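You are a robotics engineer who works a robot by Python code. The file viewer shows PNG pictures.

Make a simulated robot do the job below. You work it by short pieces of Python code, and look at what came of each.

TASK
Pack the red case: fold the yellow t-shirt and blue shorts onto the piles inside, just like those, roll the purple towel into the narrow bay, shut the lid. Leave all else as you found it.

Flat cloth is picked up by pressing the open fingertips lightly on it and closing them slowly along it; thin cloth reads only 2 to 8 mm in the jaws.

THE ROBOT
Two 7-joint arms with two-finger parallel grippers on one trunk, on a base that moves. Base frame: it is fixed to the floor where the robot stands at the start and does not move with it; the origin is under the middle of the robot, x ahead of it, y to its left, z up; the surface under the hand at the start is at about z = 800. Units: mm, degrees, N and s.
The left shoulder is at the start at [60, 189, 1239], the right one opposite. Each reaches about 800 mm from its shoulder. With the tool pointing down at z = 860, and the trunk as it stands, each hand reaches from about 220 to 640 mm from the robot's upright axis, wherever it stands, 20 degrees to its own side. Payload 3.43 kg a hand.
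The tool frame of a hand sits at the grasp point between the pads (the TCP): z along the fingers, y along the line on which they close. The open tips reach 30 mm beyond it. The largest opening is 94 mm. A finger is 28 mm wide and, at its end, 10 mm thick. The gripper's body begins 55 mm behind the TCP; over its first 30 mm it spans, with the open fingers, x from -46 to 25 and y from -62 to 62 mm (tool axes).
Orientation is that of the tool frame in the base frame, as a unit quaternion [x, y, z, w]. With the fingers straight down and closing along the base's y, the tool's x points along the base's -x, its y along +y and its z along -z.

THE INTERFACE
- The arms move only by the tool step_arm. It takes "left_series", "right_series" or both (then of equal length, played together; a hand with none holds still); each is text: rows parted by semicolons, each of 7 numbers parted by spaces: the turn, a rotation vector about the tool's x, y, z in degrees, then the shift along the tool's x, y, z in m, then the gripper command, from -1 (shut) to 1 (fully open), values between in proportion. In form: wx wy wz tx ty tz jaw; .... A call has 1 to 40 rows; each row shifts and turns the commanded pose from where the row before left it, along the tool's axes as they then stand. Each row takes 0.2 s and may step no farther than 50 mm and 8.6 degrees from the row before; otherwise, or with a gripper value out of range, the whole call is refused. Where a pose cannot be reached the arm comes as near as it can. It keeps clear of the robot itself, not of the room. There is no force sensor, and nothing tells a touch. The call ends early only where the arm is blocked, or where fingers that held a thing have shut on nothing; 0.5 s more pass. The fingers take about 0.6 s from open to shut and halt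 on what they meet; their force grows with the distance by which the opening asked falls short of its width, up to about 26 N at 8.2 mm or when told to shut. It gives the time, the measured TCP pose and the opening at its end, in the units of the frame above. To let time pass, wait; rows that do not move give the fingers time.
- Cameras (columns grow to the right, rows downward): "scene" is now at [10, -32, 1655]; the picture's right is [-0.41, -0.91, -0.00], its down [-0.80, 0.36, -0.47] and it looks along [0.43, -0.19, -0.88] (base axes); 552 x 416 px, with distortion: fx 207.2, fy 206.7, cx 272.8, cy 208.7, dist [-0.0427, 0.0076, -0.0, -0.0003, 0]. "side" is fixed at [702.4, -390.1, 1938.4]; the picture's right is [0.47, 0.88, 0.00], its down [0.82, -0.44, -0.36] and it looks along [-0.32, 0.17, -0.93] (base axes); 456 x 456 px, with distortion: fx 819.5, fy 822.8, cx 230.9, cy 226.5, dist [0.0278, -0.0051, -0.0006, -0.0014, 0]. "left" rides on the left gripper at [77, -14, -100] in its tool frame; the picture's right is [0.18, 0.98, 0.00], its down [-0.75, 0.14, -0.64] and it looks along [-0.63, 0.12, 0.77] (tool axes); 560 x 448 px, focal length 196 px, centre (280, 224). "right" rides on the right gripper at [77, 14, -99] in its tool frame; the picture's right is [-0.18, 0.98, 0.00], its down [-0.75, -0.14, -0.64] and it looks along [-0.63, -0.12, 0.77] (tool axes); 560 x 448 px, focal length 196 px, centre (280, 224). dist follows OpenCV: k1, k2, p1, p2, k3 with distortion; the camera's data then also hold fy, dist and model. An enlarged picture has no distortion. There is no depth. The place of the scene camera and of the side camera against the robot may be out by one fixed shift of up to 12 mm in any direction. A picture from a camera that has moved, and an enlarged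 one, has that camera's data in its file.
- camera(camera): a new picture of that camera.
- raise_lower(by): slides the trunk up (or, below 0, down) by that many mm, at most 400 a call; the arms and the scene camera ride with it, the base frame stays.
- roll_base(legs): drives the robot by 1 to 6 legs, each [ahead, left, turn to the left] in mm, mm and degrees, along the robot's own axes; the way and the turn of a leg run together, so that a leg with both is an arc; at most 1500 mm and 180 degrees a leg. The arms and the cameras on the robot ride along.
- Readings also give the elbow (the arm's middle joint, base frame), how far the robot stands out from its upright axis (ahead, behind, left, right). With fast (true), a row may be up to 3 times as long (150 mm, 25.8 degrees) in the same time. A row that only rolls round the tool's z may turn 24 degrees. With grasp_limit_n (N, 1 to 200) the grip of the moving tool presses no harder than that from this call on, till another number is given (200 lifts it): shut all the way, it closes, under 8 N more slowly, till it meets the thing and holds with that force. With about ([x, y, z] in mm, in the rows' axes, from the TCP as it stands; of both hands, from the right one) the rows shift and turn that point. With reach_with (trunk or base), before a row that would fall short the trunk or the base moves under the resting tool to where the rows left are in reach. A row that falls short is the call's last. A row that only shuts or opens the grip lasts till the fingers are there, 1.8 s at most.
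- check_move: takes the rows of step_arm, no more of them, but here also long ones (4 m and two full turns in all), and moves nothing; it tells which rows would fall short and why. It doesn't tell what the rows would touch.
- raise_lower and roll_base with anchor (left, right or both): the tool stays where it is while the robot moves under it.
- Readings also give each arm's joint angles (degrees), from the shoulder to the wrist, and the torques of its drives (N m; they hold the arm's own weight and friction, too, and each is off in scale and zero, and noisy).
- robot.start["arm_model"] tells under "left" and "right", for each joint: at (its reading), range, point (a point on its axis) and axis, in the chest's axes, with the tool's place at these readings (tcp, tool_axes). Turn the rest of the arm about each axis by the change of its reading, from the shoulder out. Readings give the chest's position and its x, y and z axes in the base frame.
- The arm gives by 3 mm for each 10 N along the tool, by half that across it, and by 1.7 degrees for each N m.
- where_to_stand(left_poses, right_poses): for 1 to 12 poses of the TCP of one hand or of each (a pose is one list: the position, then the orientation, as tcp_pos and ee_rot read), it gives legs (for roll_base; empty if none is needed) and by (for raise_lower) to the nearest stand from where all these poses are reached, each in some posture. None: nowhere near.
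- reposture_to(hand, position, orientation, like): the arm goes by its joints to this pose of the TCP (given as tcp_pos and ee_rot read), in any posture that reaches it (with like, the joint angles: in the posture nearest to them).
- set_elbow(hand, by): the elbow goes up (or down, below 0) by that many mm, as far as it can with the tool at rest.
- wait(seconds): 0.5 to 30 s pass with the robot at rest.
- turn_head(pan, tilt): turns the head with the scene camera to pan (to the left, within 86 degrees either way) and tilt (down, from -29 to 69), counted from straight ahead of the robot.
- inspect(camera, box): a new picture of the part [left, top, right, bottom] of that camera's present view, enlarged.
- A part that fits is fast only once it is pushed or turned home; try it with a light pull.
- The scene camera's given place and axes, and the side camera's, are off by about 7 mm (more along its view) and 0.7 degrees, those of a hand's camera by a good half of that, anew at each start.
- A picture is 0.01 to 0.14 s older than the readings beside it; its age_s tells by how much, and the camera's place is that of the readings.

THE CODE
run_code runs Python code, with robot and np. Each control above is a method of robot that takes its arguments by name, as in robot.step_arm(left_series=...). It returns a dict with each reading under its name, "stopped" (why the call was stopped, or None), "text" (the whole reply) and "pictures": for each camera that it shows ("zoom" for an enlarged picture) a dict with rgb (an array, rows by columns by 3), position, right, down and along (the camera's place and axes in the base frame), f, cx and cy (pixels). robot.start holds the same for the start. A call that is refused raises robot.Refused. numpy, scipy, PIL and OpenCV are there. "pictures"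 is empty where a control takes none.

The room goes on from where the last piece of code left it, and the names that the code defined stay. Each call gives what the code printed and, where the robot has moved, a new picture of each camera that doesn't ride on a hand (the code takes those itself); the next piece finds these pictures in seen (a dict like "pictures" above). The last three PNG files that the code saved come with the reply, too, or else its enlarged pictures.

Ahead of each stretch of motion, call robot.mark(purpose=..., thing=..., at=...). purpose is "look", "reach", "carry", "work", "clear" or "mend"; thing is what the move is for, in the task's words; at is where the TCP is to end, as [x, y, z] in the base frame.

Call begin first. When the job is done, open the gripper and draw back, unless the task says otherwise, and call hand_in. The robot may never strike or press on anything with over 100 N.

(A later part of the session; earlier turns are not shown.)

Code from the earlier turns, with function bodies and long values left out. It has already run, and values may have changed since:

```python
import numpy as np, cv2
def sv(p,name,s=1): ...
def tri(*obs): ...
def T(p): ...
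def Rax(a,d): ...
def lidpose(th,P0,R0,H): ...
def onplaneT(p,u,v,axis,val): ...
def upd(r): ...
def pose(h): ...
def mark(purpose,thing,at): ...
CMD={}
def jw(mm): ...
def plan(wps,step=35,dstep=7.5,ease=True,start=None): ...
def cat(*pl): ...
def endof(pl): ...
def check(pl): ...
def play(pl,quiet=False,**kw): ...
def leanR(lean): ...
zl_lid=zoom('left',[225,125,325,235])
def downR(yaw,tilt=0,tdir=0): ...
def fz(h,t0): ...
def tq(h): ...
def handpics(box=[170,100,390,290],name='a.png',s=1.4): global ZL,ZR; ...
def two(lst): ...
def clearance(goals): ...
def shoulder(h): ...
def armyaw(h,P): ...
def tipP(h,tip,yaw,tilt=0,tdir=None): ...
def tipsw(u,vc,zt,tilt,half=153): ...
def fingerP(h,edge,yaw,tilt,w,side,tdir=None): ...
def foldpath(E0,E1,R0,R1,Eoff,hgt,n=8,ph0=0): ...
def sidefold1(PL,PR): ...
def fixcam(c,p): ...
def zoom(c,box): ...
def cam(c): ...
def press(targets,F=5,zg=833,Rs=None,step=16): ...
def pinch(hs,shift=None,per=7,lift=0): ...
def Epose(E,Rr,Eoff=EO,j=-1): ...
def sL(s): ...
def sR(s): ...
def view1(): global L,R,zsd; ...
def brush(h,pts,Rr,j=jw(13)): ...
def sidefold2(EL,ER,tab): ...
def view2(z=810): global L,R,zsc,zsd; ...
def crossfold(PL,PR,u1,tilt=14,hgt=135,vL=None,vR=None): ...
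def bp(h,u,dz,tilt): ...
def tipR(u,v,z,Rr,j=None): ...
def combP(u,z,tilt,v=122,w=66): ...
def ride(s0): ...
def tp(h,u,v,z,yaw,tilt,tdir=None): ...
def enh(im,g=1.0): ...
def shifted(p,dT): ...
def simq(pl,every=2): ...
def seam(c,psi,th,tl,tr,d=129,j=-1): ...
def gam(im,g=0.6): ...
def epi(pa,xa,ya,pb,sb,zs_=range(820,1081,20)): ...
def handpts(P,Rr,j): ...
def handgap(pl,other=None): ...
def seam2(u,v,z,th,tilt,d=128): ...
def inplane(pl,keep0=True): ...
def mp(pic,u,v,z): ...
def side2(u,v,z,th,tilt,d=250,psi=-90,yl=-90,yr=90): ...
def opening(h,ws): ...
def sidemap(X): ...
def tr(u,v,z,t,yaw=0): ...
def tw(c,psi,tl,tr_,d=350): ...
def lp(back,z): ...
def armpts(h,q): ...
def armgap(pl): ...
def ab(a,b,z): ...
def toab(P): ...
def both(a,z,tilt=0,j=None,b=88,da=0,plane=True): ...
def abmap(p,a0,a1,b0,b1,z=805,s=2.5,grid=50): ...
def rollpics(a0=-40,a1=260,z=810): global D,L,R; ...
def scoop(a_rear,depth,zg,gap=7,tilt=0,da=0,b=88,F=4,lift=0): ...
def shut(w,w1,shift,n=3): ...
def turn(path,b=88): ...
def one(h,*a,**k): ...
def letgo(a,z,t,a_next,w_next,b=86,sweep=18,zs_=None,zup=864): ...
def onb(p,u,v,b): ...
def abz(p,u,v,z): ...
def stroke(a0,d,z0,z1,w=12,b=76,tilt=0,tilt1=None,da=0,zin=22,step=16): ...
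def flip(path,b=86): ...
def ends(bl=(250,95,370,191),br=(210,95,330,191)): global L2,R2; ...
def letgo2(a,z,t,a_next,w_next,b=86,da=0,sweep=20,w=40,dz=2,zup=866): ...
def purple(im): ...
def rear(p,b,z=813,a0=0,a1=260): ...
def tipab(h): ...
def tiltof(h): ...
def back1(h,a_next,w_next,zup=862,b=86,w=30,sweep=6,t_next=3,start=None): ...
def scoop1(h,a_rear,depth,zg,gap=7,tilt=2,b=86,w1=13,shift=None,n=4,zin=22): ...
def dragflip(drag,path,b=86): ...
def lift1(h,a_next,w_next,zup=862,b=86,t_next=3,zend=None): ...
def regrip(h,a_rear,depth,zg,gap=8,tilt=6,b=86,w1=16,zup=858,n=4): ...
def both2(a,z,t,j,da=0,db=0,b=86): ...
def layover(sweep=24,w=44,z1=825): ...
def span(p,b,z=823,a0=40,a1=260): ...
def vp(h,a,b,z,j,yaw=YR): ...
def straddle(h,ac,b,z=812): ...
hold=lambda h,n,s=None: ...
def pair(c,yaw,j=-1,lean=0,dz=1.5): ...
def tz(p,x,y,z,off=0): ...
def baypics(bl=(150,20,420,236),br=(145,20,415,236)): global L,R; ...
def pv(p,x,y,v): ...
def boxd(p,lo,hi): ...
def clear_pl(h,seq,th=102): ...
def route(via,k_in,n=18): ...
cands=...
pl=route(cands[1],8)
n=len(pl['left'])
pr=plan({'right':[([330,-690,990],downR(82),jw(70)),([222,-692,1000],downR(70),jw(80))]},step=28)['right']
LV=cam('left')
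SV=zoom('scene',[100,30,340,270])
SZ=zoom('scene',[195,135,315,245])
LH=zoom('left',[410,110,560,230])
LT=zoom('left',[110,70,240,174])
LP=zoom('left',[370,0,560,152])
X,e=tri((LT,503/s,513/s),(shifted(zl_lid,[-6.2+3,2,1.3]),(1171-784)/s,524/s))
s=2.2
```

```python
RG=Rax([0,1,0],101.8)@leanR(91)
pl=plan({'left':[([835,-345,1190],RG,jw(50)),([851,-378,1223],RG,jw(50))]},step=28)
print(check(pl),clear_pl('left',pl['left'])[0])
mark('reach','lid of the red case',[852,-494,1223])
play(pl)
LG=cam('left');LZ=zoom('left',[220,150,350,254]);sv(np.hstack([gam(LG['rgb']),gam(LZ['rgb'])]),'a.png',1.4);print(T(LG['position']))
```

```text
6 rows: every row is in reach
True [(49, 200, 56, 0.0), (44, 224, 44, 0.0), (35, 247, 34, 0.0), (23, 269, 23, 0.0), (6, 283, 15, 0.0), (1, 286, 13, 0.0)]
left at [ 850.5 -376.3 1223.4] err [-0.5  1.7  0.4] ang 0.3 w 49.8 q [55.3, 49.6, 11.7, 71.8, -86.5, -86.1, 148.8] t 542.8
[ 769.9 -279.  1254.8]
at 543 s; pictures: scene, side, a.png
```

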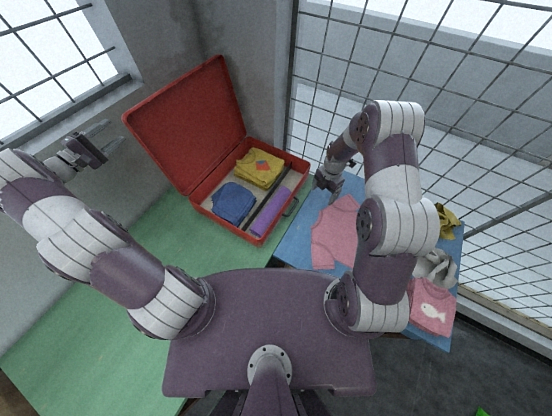

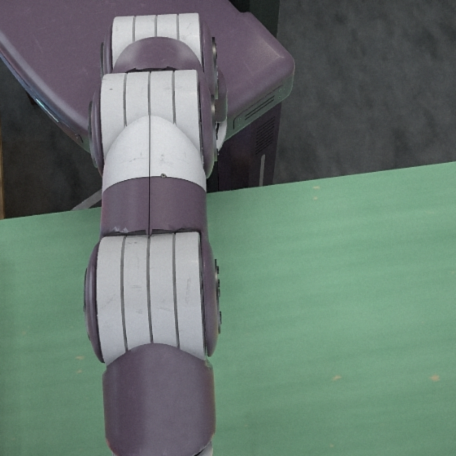

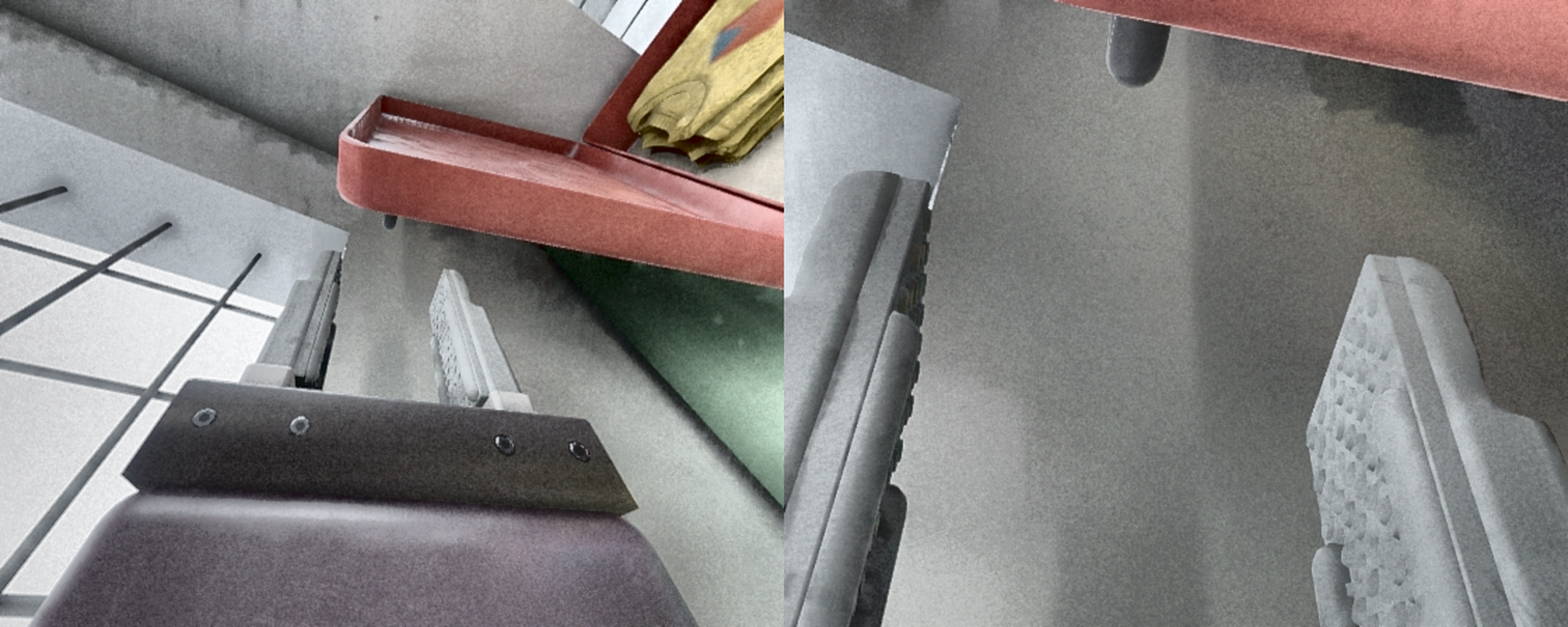

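```python
s=1.4
X,e=tri((LT,500/s,488/s),(LZ,(1137-784)/s,61/s));print('handle corner',T(X),e)
X,e=tri((LT,503/s,513/s),(LZ,(1135-784)/s,86/s));print('extreme',T(X),e)
print([onplaneT(LZ,(1137-784)/s,61/s,1,v).round(1) for v in(-480,-490,-500)])
P_,R_=pose('left')
for v in(-417,-421,-425):
    a=onplaneT(LZ,(1100-784)/s,10/s,1,v);b=onplaneT(LZ,(1560-784)/s,98/s,1,v);print(v,'outer edge',a.round(1),b.round(1),'in tool',(R_.T@(a-P_)).round(1),(R_.T@(b-P_)).round(1))
X,e=tri((LT,93/s,190/s),(LG,339/s,140/s));print('top rim corner',T(X),e)
print('hinge far',tz(LG,590,143,901),tz(LG,780,207,901),'table back',tz(LG,545,248,802),tz(LG,780,505,802))
h=onplaneT(LZ,(1137-784)/s,61/s,1,-490);print('handle in tool',R_.T@(h-P_))
```

```text
handle corner [ 852.8 -490.  1223.1] [0.5, 0.5]
extreme [ 857.5 -489.1 1221.6] [0.1, 0.1]
[array([ 849.4, -480. , 1224.4]), array([ 853.3, -490. , 1222.9]), array([ 857.3, -500. , 1221.4])]
-417 outer edge [ 820.4 -417.  1240.3] [ 808.7 -417.  1184.2] in tool [ 33.7 -10.2  40.1] [33.4 47.1 40.1]
-421 outer edge [ 821.9 -421.  1239.9] [ 809.8 -421.  1182.2] in tool [ 32.2 -10.1  44.1] [31.9 48.8 44.1]
-425 outer edge [ 823.3 -425.  1239.5] [ 811.  -425.  1180.1] in tool [ 30.8 -10.   48.2] [30.5 50.6 48.2]
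top rim corner [ 801.8 -434.3 1270.1] [0.1, 0.1]
hinge far [ 720.2 -841.9  901. ] [ 719.1 -528.6  901. ] table back [ 917.6 -875.8  802. ] [ 911.1 -357.2  802. ]
handle in tool [ -0.9  -0.1 113.7]
at 543 s; pictures: none, as the robot has not moved
```

```python
PG=np.array([853.3,-494.5,1223.0])
pl=plan({'left':[(PG,RG,jw(34))]},step=24)
print(check(pl))
play(pl)
play({'left':[(PG,RG,-1)]},grasp_limit_n=16)
LG=cam('left');sv(gam(LG['rgb']),'a.png',1.8);tq0=tq('left');print(tq0)
```

```text
7 rows: every row is in reach
True
left at [ 852.8 -493.2 1224.1] err [-0.5  1.3  1.1] ang 0.2 w 34.6 q [42.4, 54.9, 8.9, 64.5, -78.5, -75.7, 152.0] t 544.7
left at [ 852.3 -493.2 1223.7] err [-1.   1.3  0.7] ang 0.3 w 14.2 q [42.4, 54.9, 8.9, 64.5, -78.6, -75.6, 152.2] t 545.8
[ -0.3 -15.8 -10.8  -5.2   0.8  -0.5  -0.1]
at 546 s; pictures: scene, side, a.png
```

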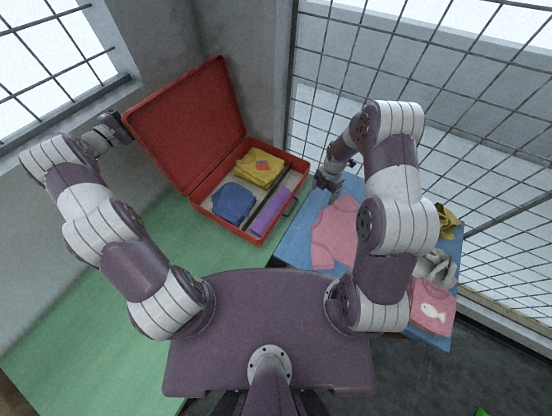

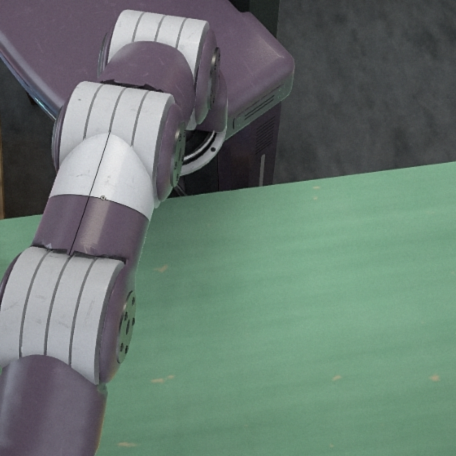

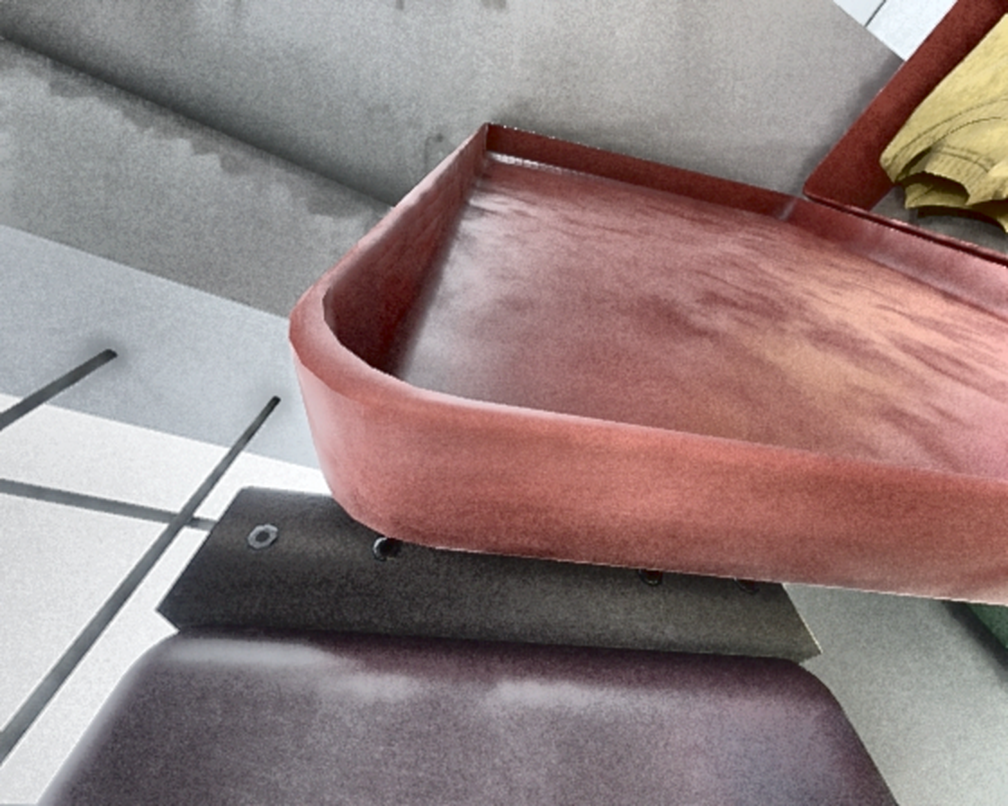

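```python
Hn=np.array([722,-494.5,902.]);TH0=101.8
Pn=Hn+Rax([0,1,0],-TH0)@(PG-Hn);print(Pn)
def lp(th):
    f=np.clip((95-th)/45,0,1);f=f*f*(3-2*f);return lidpose(th,Pn,leanR(91-13*f),Hn)
def arc(t0,t1,dth=4.5):
    N=int(np.ceil(abs(t1-t0)/dth+1.9));w=np.ones(N);w[0]=.4;w[1]=.8;w[-2]=.65;w[-1]=.25
    return [(*lp(t),-1) for t in t0+(t1-t0)*np.cumsum(w)/w.sum()]
pl={'left':arc(TH0,6)}
assert check(pl);print(min(armgap(pl)),min(handgap(pl)))
mark('work','lid of the red case',lp(0)[0])
play(pl)
LG=cam('left');sv(gam(LG['rgb']),'a.png',1.8);print(tq('left'))
SZ=zoom('scene',[175,125,335,265]);sv(gam(SZ['rgb']),'b.png',1.8)
```

```text
[ 380.9 -494.5  964.9]
24 rows: every row is in reach
256 174
left at [ 386.1 -493.8 1001.2] err [-3.3  0.7  1. ] ang 0.5 w 14.2 q [-15.8, 31.2, 69.7, 100.8, -15.4, -99.1, -0.1] t 551.0
[  0.9 -10.6  -6.5  -0.5   0.7  -1.3  -0.2]
at 551 s; pictures: scene, side, a.png, b.png
```

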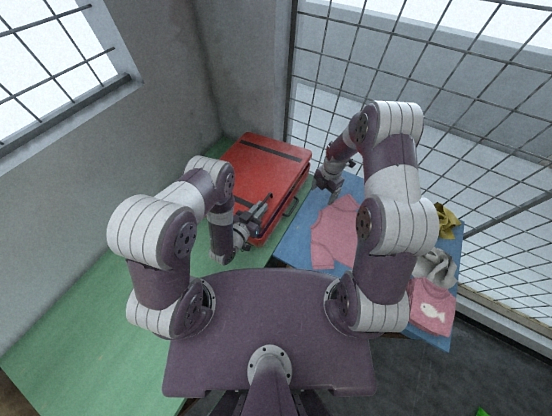

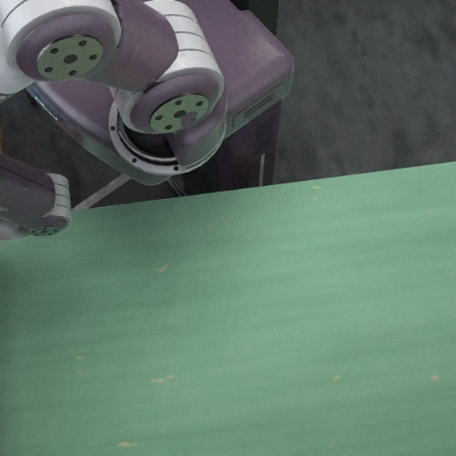

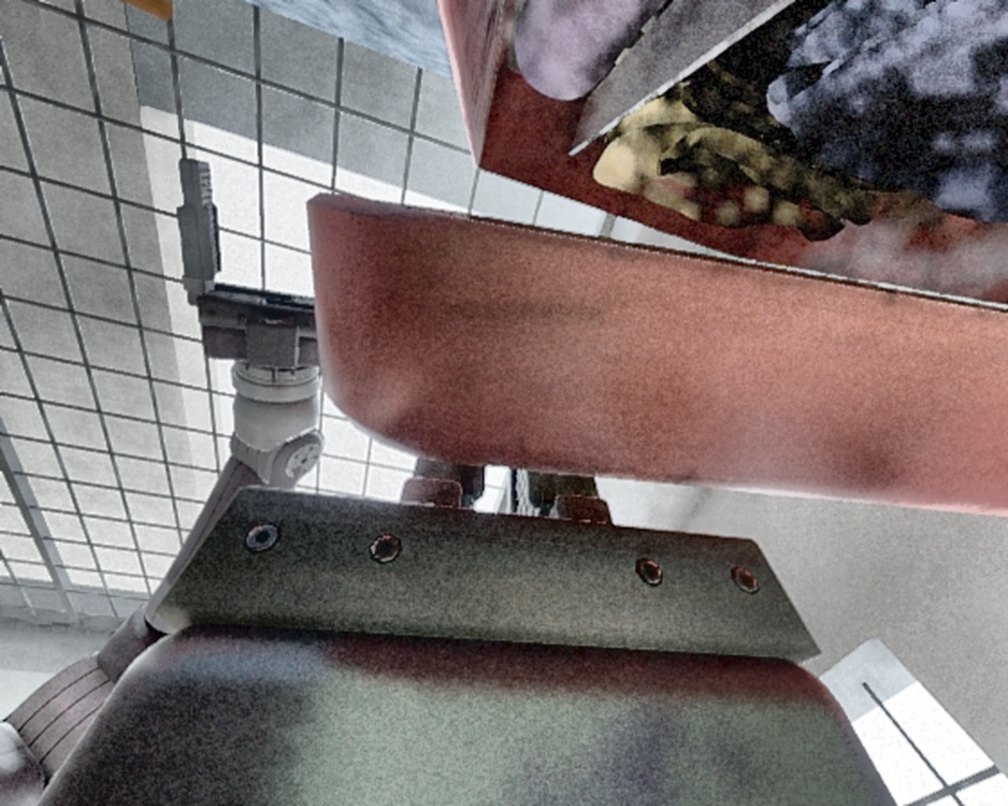

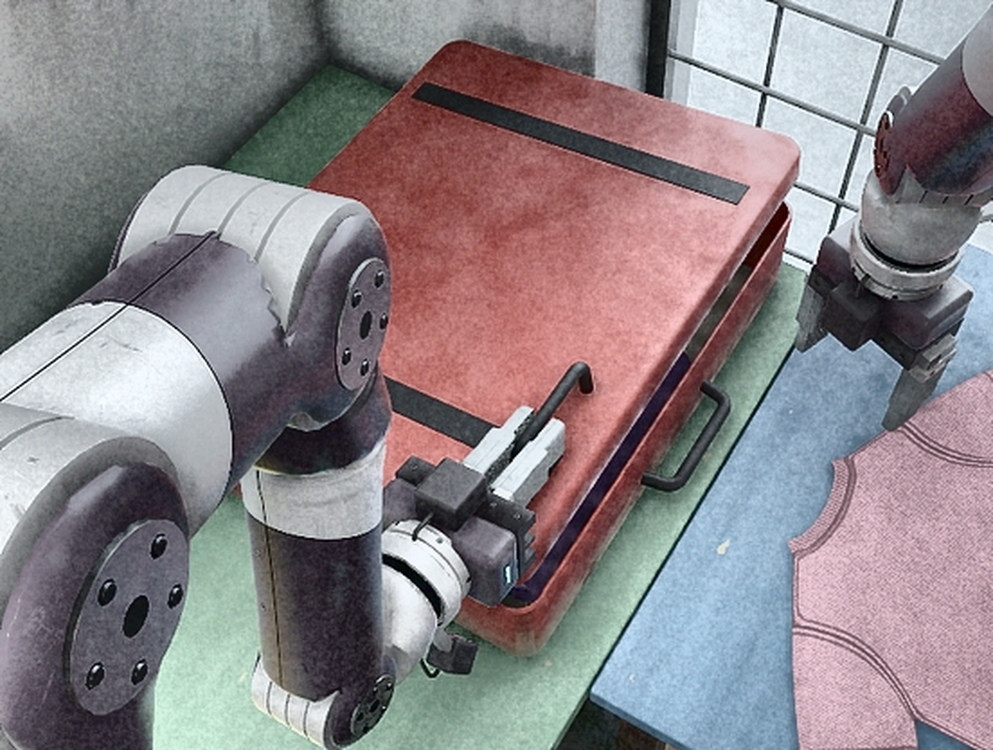

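```python
seq=[(lp(t)[0]+[-3.5,0,0],lp(t)[1],-1) for t in(4.8,3.2,1.8,0.8,0.2,0.0)]
pl={'left':seq};assert check(pl)
play(pl)
LG=cam('left');sv(gam(LG['rgb']),'a.png',1.8);print(tq('left'),T(LG['position']))
SZ=zoom('scene',[235,165,325,255]);sv(gam(SZ['rgb']),'b.png',1.8)
```

```text
6 rows: every row is in reach
left at [ 377.4 -493.8  965.6] err [-0.1  0.7  0.7] ang 0.5 w 14.2 q [-21.1, 39.2, 71.5, 92.8, -9.0, -101.2, -4.1] t 552.6
[-3.  -9.3 -5.4  0.4 -1.3 -1.7 -0.1] [ 362.3 -379.7  903.7]
at 553 s; pictures: scene, side, a.png, b.png
```

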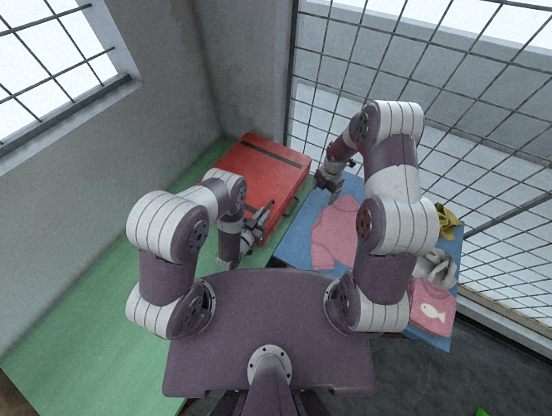

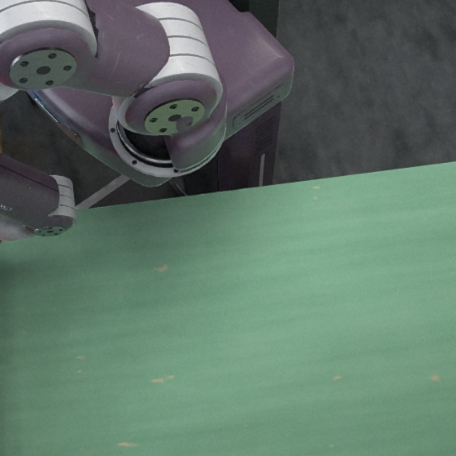

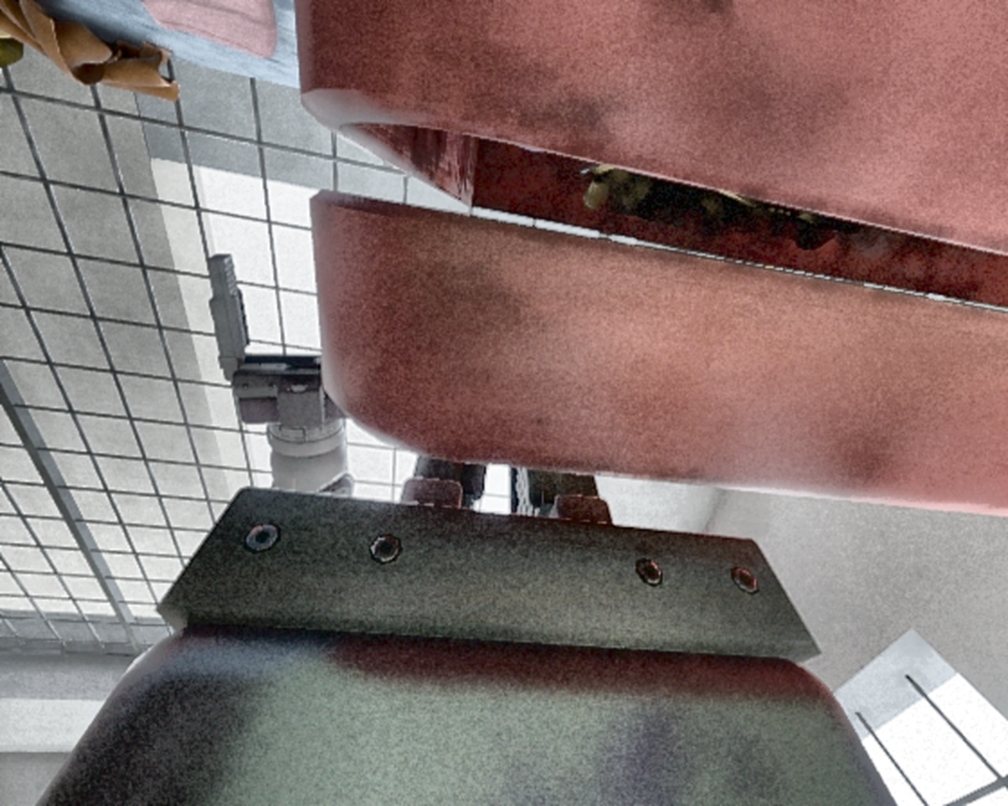

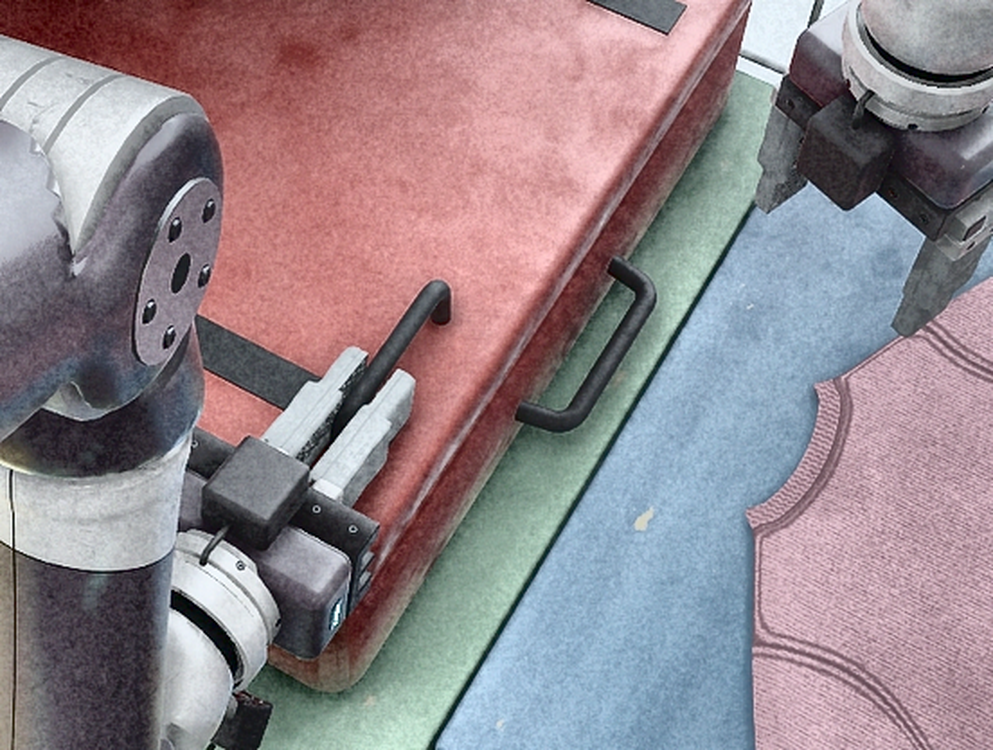

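```python
s=1.8
for (x0,y0),(x1,y1) in[((500,142),(495,217)),((950,241),(940,300))]:
    a=onplaneT(LG,x0/s,y0/s,1,-418);b=onplaneT(LG,x1/s,y1/s,1,-418);print(a.round(1),b.round(1),round(b[2]-a[2],1))
gap=b[2]-a[2]
```

```text
[ 362.7 -418.   897.9] [ 363.2 -418.   903.7] 5.8
[ 410.2 -418.   897.7] [ 413.8 -418.   903.2] 5.5
at 553 s; pictures: none, as the robot has not moved
```

```python
pl={'left':[(lp(t)[0]+[-3.0,0,0],lp(t)[1],-1) for t in(-0.55,-0.95)]}
play(pl)
LG=cam('left');sv(gam(LG['rgb']),'a.png',1.8);print(tq('left'),T(LG['position']))
```

```text
left at [ 376.1 -493.7  960.6] err [-0.8  0.8  1.4] ang 0.6 w 14.2 q [-21.5, 40.5, 71.7, 91.4, -8.4, -101.6, -4.8] t 553.4
[-1.5 -9.8 -5.5  0.2 -0.9 -1.3 -0.1] [ 362.3 -380.   898.1]
at 553 s; pictures: scene, side, a.png
```

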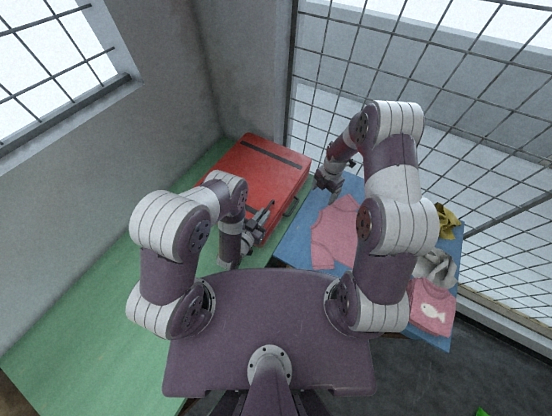

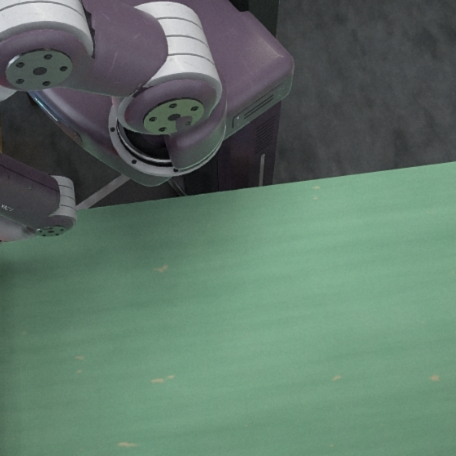

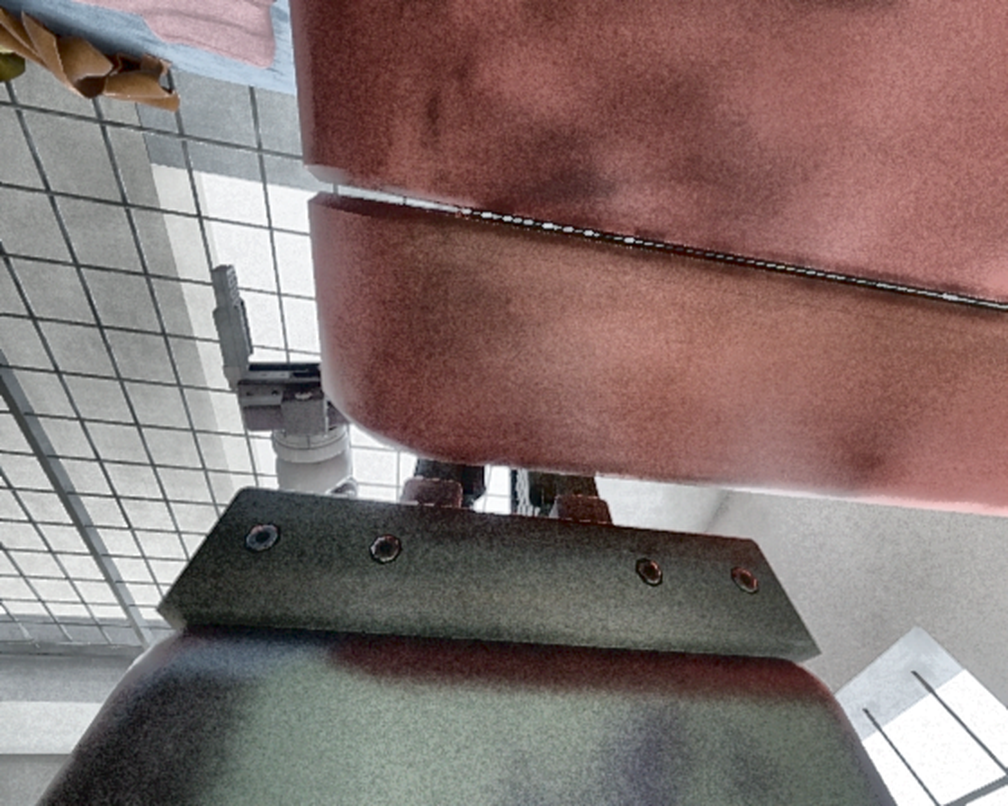

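```python
P0,R0=CMD['left']
p0={'left':[(P0+[0,1,0.5],R0,jw(40))]}
p1=plan({'left':[(P0+[2,22,22],leanR(74),jw(60)),([400,-440,1050],leanR(52),1.0)]},step=28,start=endof(p0))
pl=cat(p0,p1);assert check(pl);simq(pl,2)
mark('clear','lid of the red case',[400,-440,1050])
play(pl,grasp_limit_n=200)
LG=cam('left');sv(gam(LG['rgb']),'a.png',1.8)
SZ=zoom('scene',[175,115,335,265]);sv(gam(SZ['rgb']),'b.png',1.8)
Rg=cam('right');sv(gam(Rg['rgb']),'c.png',1.8)
```

```text
7 rows: left hand would fall short: row 3, 4, 5, 6, 7 (row 3: the arm would meet the robot's body; short by 4.0 mm and 1.0 degrees; another posture of the arm reaches the last pose; with reach_with the robot looks for a place from which the rows are in reach)
Traceback (most recent call last):
  File "code250", line 4, in <module>
    pl=cat(p0,p1);assert check(pl);simq(pl,2)
                         ~~~~~^^^^
AssertionError
at 553 s; pictures: scene, side
```

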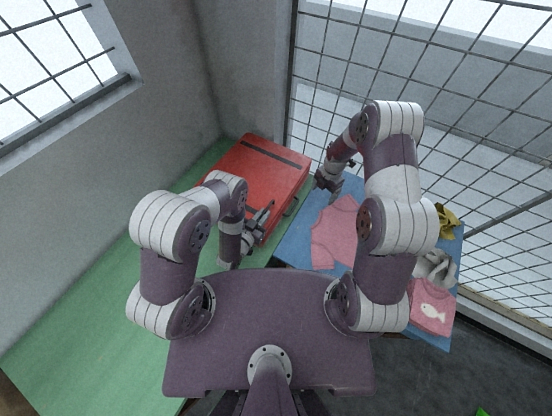

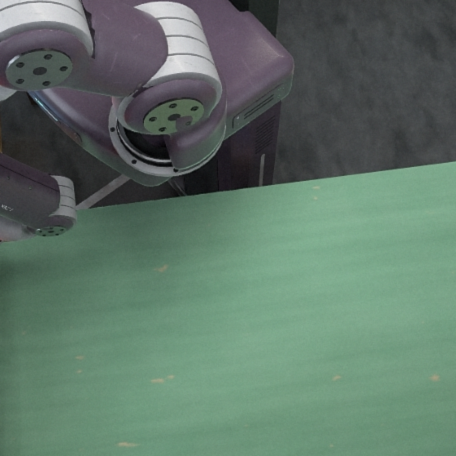

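```python
p0={'left':[(P0+[0,0,1],R0,jw(40))]}
p1=plan({'left':[(P0+[2,0,34],leanR(76),jw(64)),([392,-492,1070],leanR(62),1.0)]},step=28,start=endof(p0))
pl=cat(p0,p1);assert check(pl)
mark('clear','lid of the red case',[392,-492,1070])
play(pl,grasp_limit_n=200)
LG=cam('left');sv(gam(LG['rgb']),'a.png',1.8)
SZ=zoom('scene',[175,115,335,265]);sv(gam(SZ['rgb']),'b.png',1.8)
Rg=cam('right');sv(gam(Rg['rgb']),'c.png',1.8)
```

```text
7 rows: every row is in reach
left at [ 391.2 -491.1 1070.3] err [-0.8  0.9  0.3] ang 0.2 w 94.1 q [-16.6, 8.0, 53.2, 125.5, -13.3, -68.7, -1.6] t 555.9
at 556 s; pictures: scene, side, a.png, b.png, c.png
```

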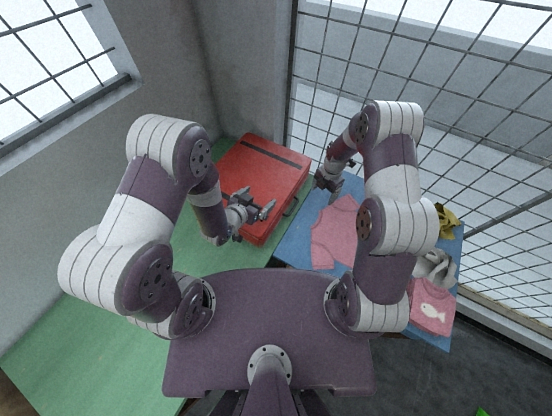

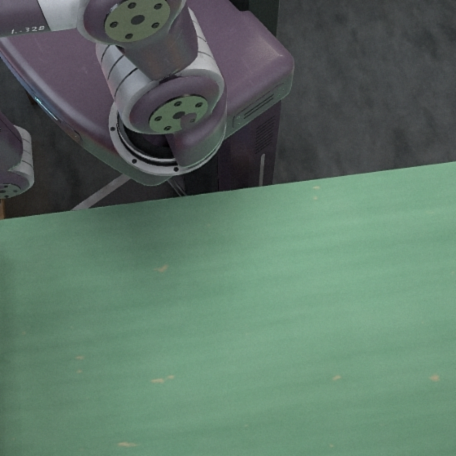

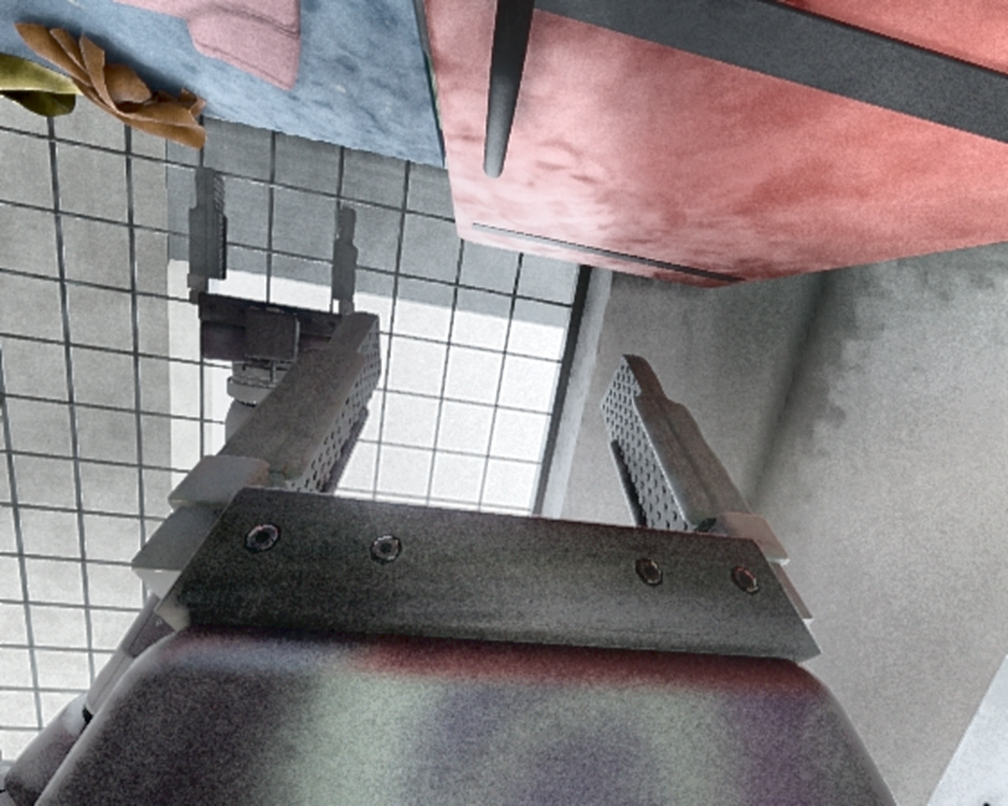

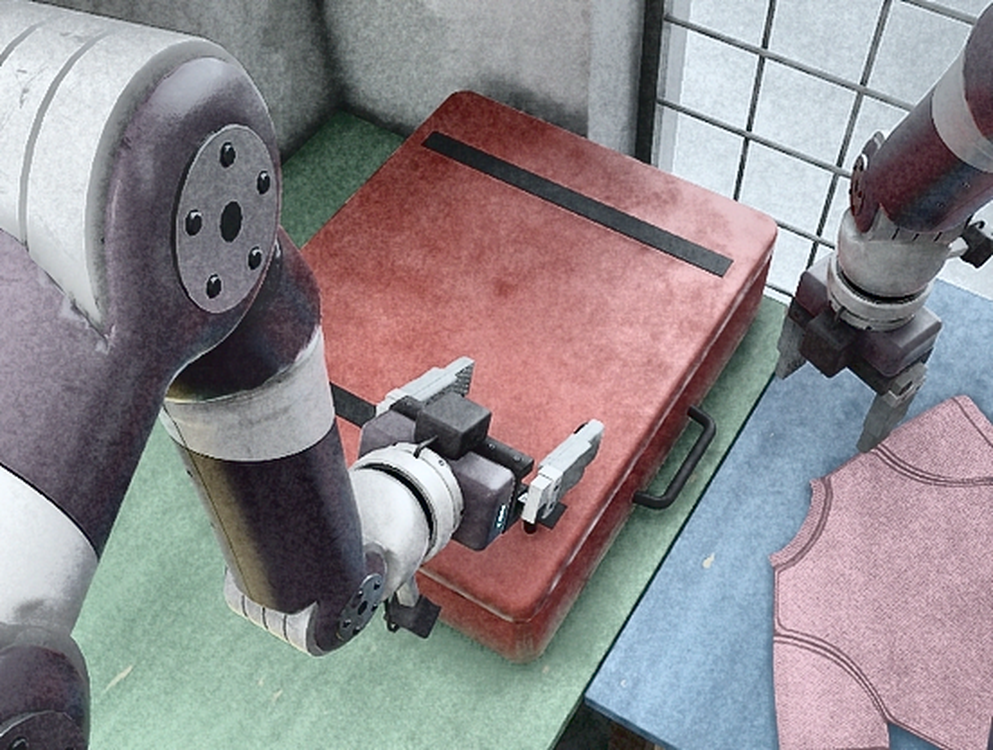

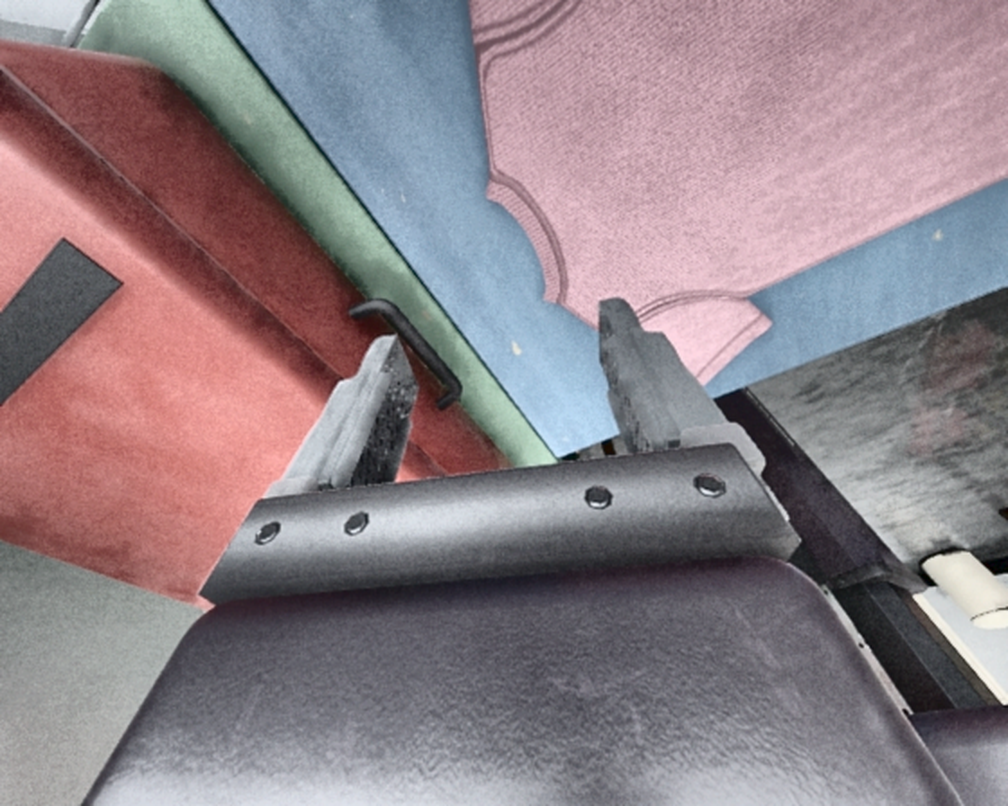

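Request:
hand_in()

```text
Handed in.
```

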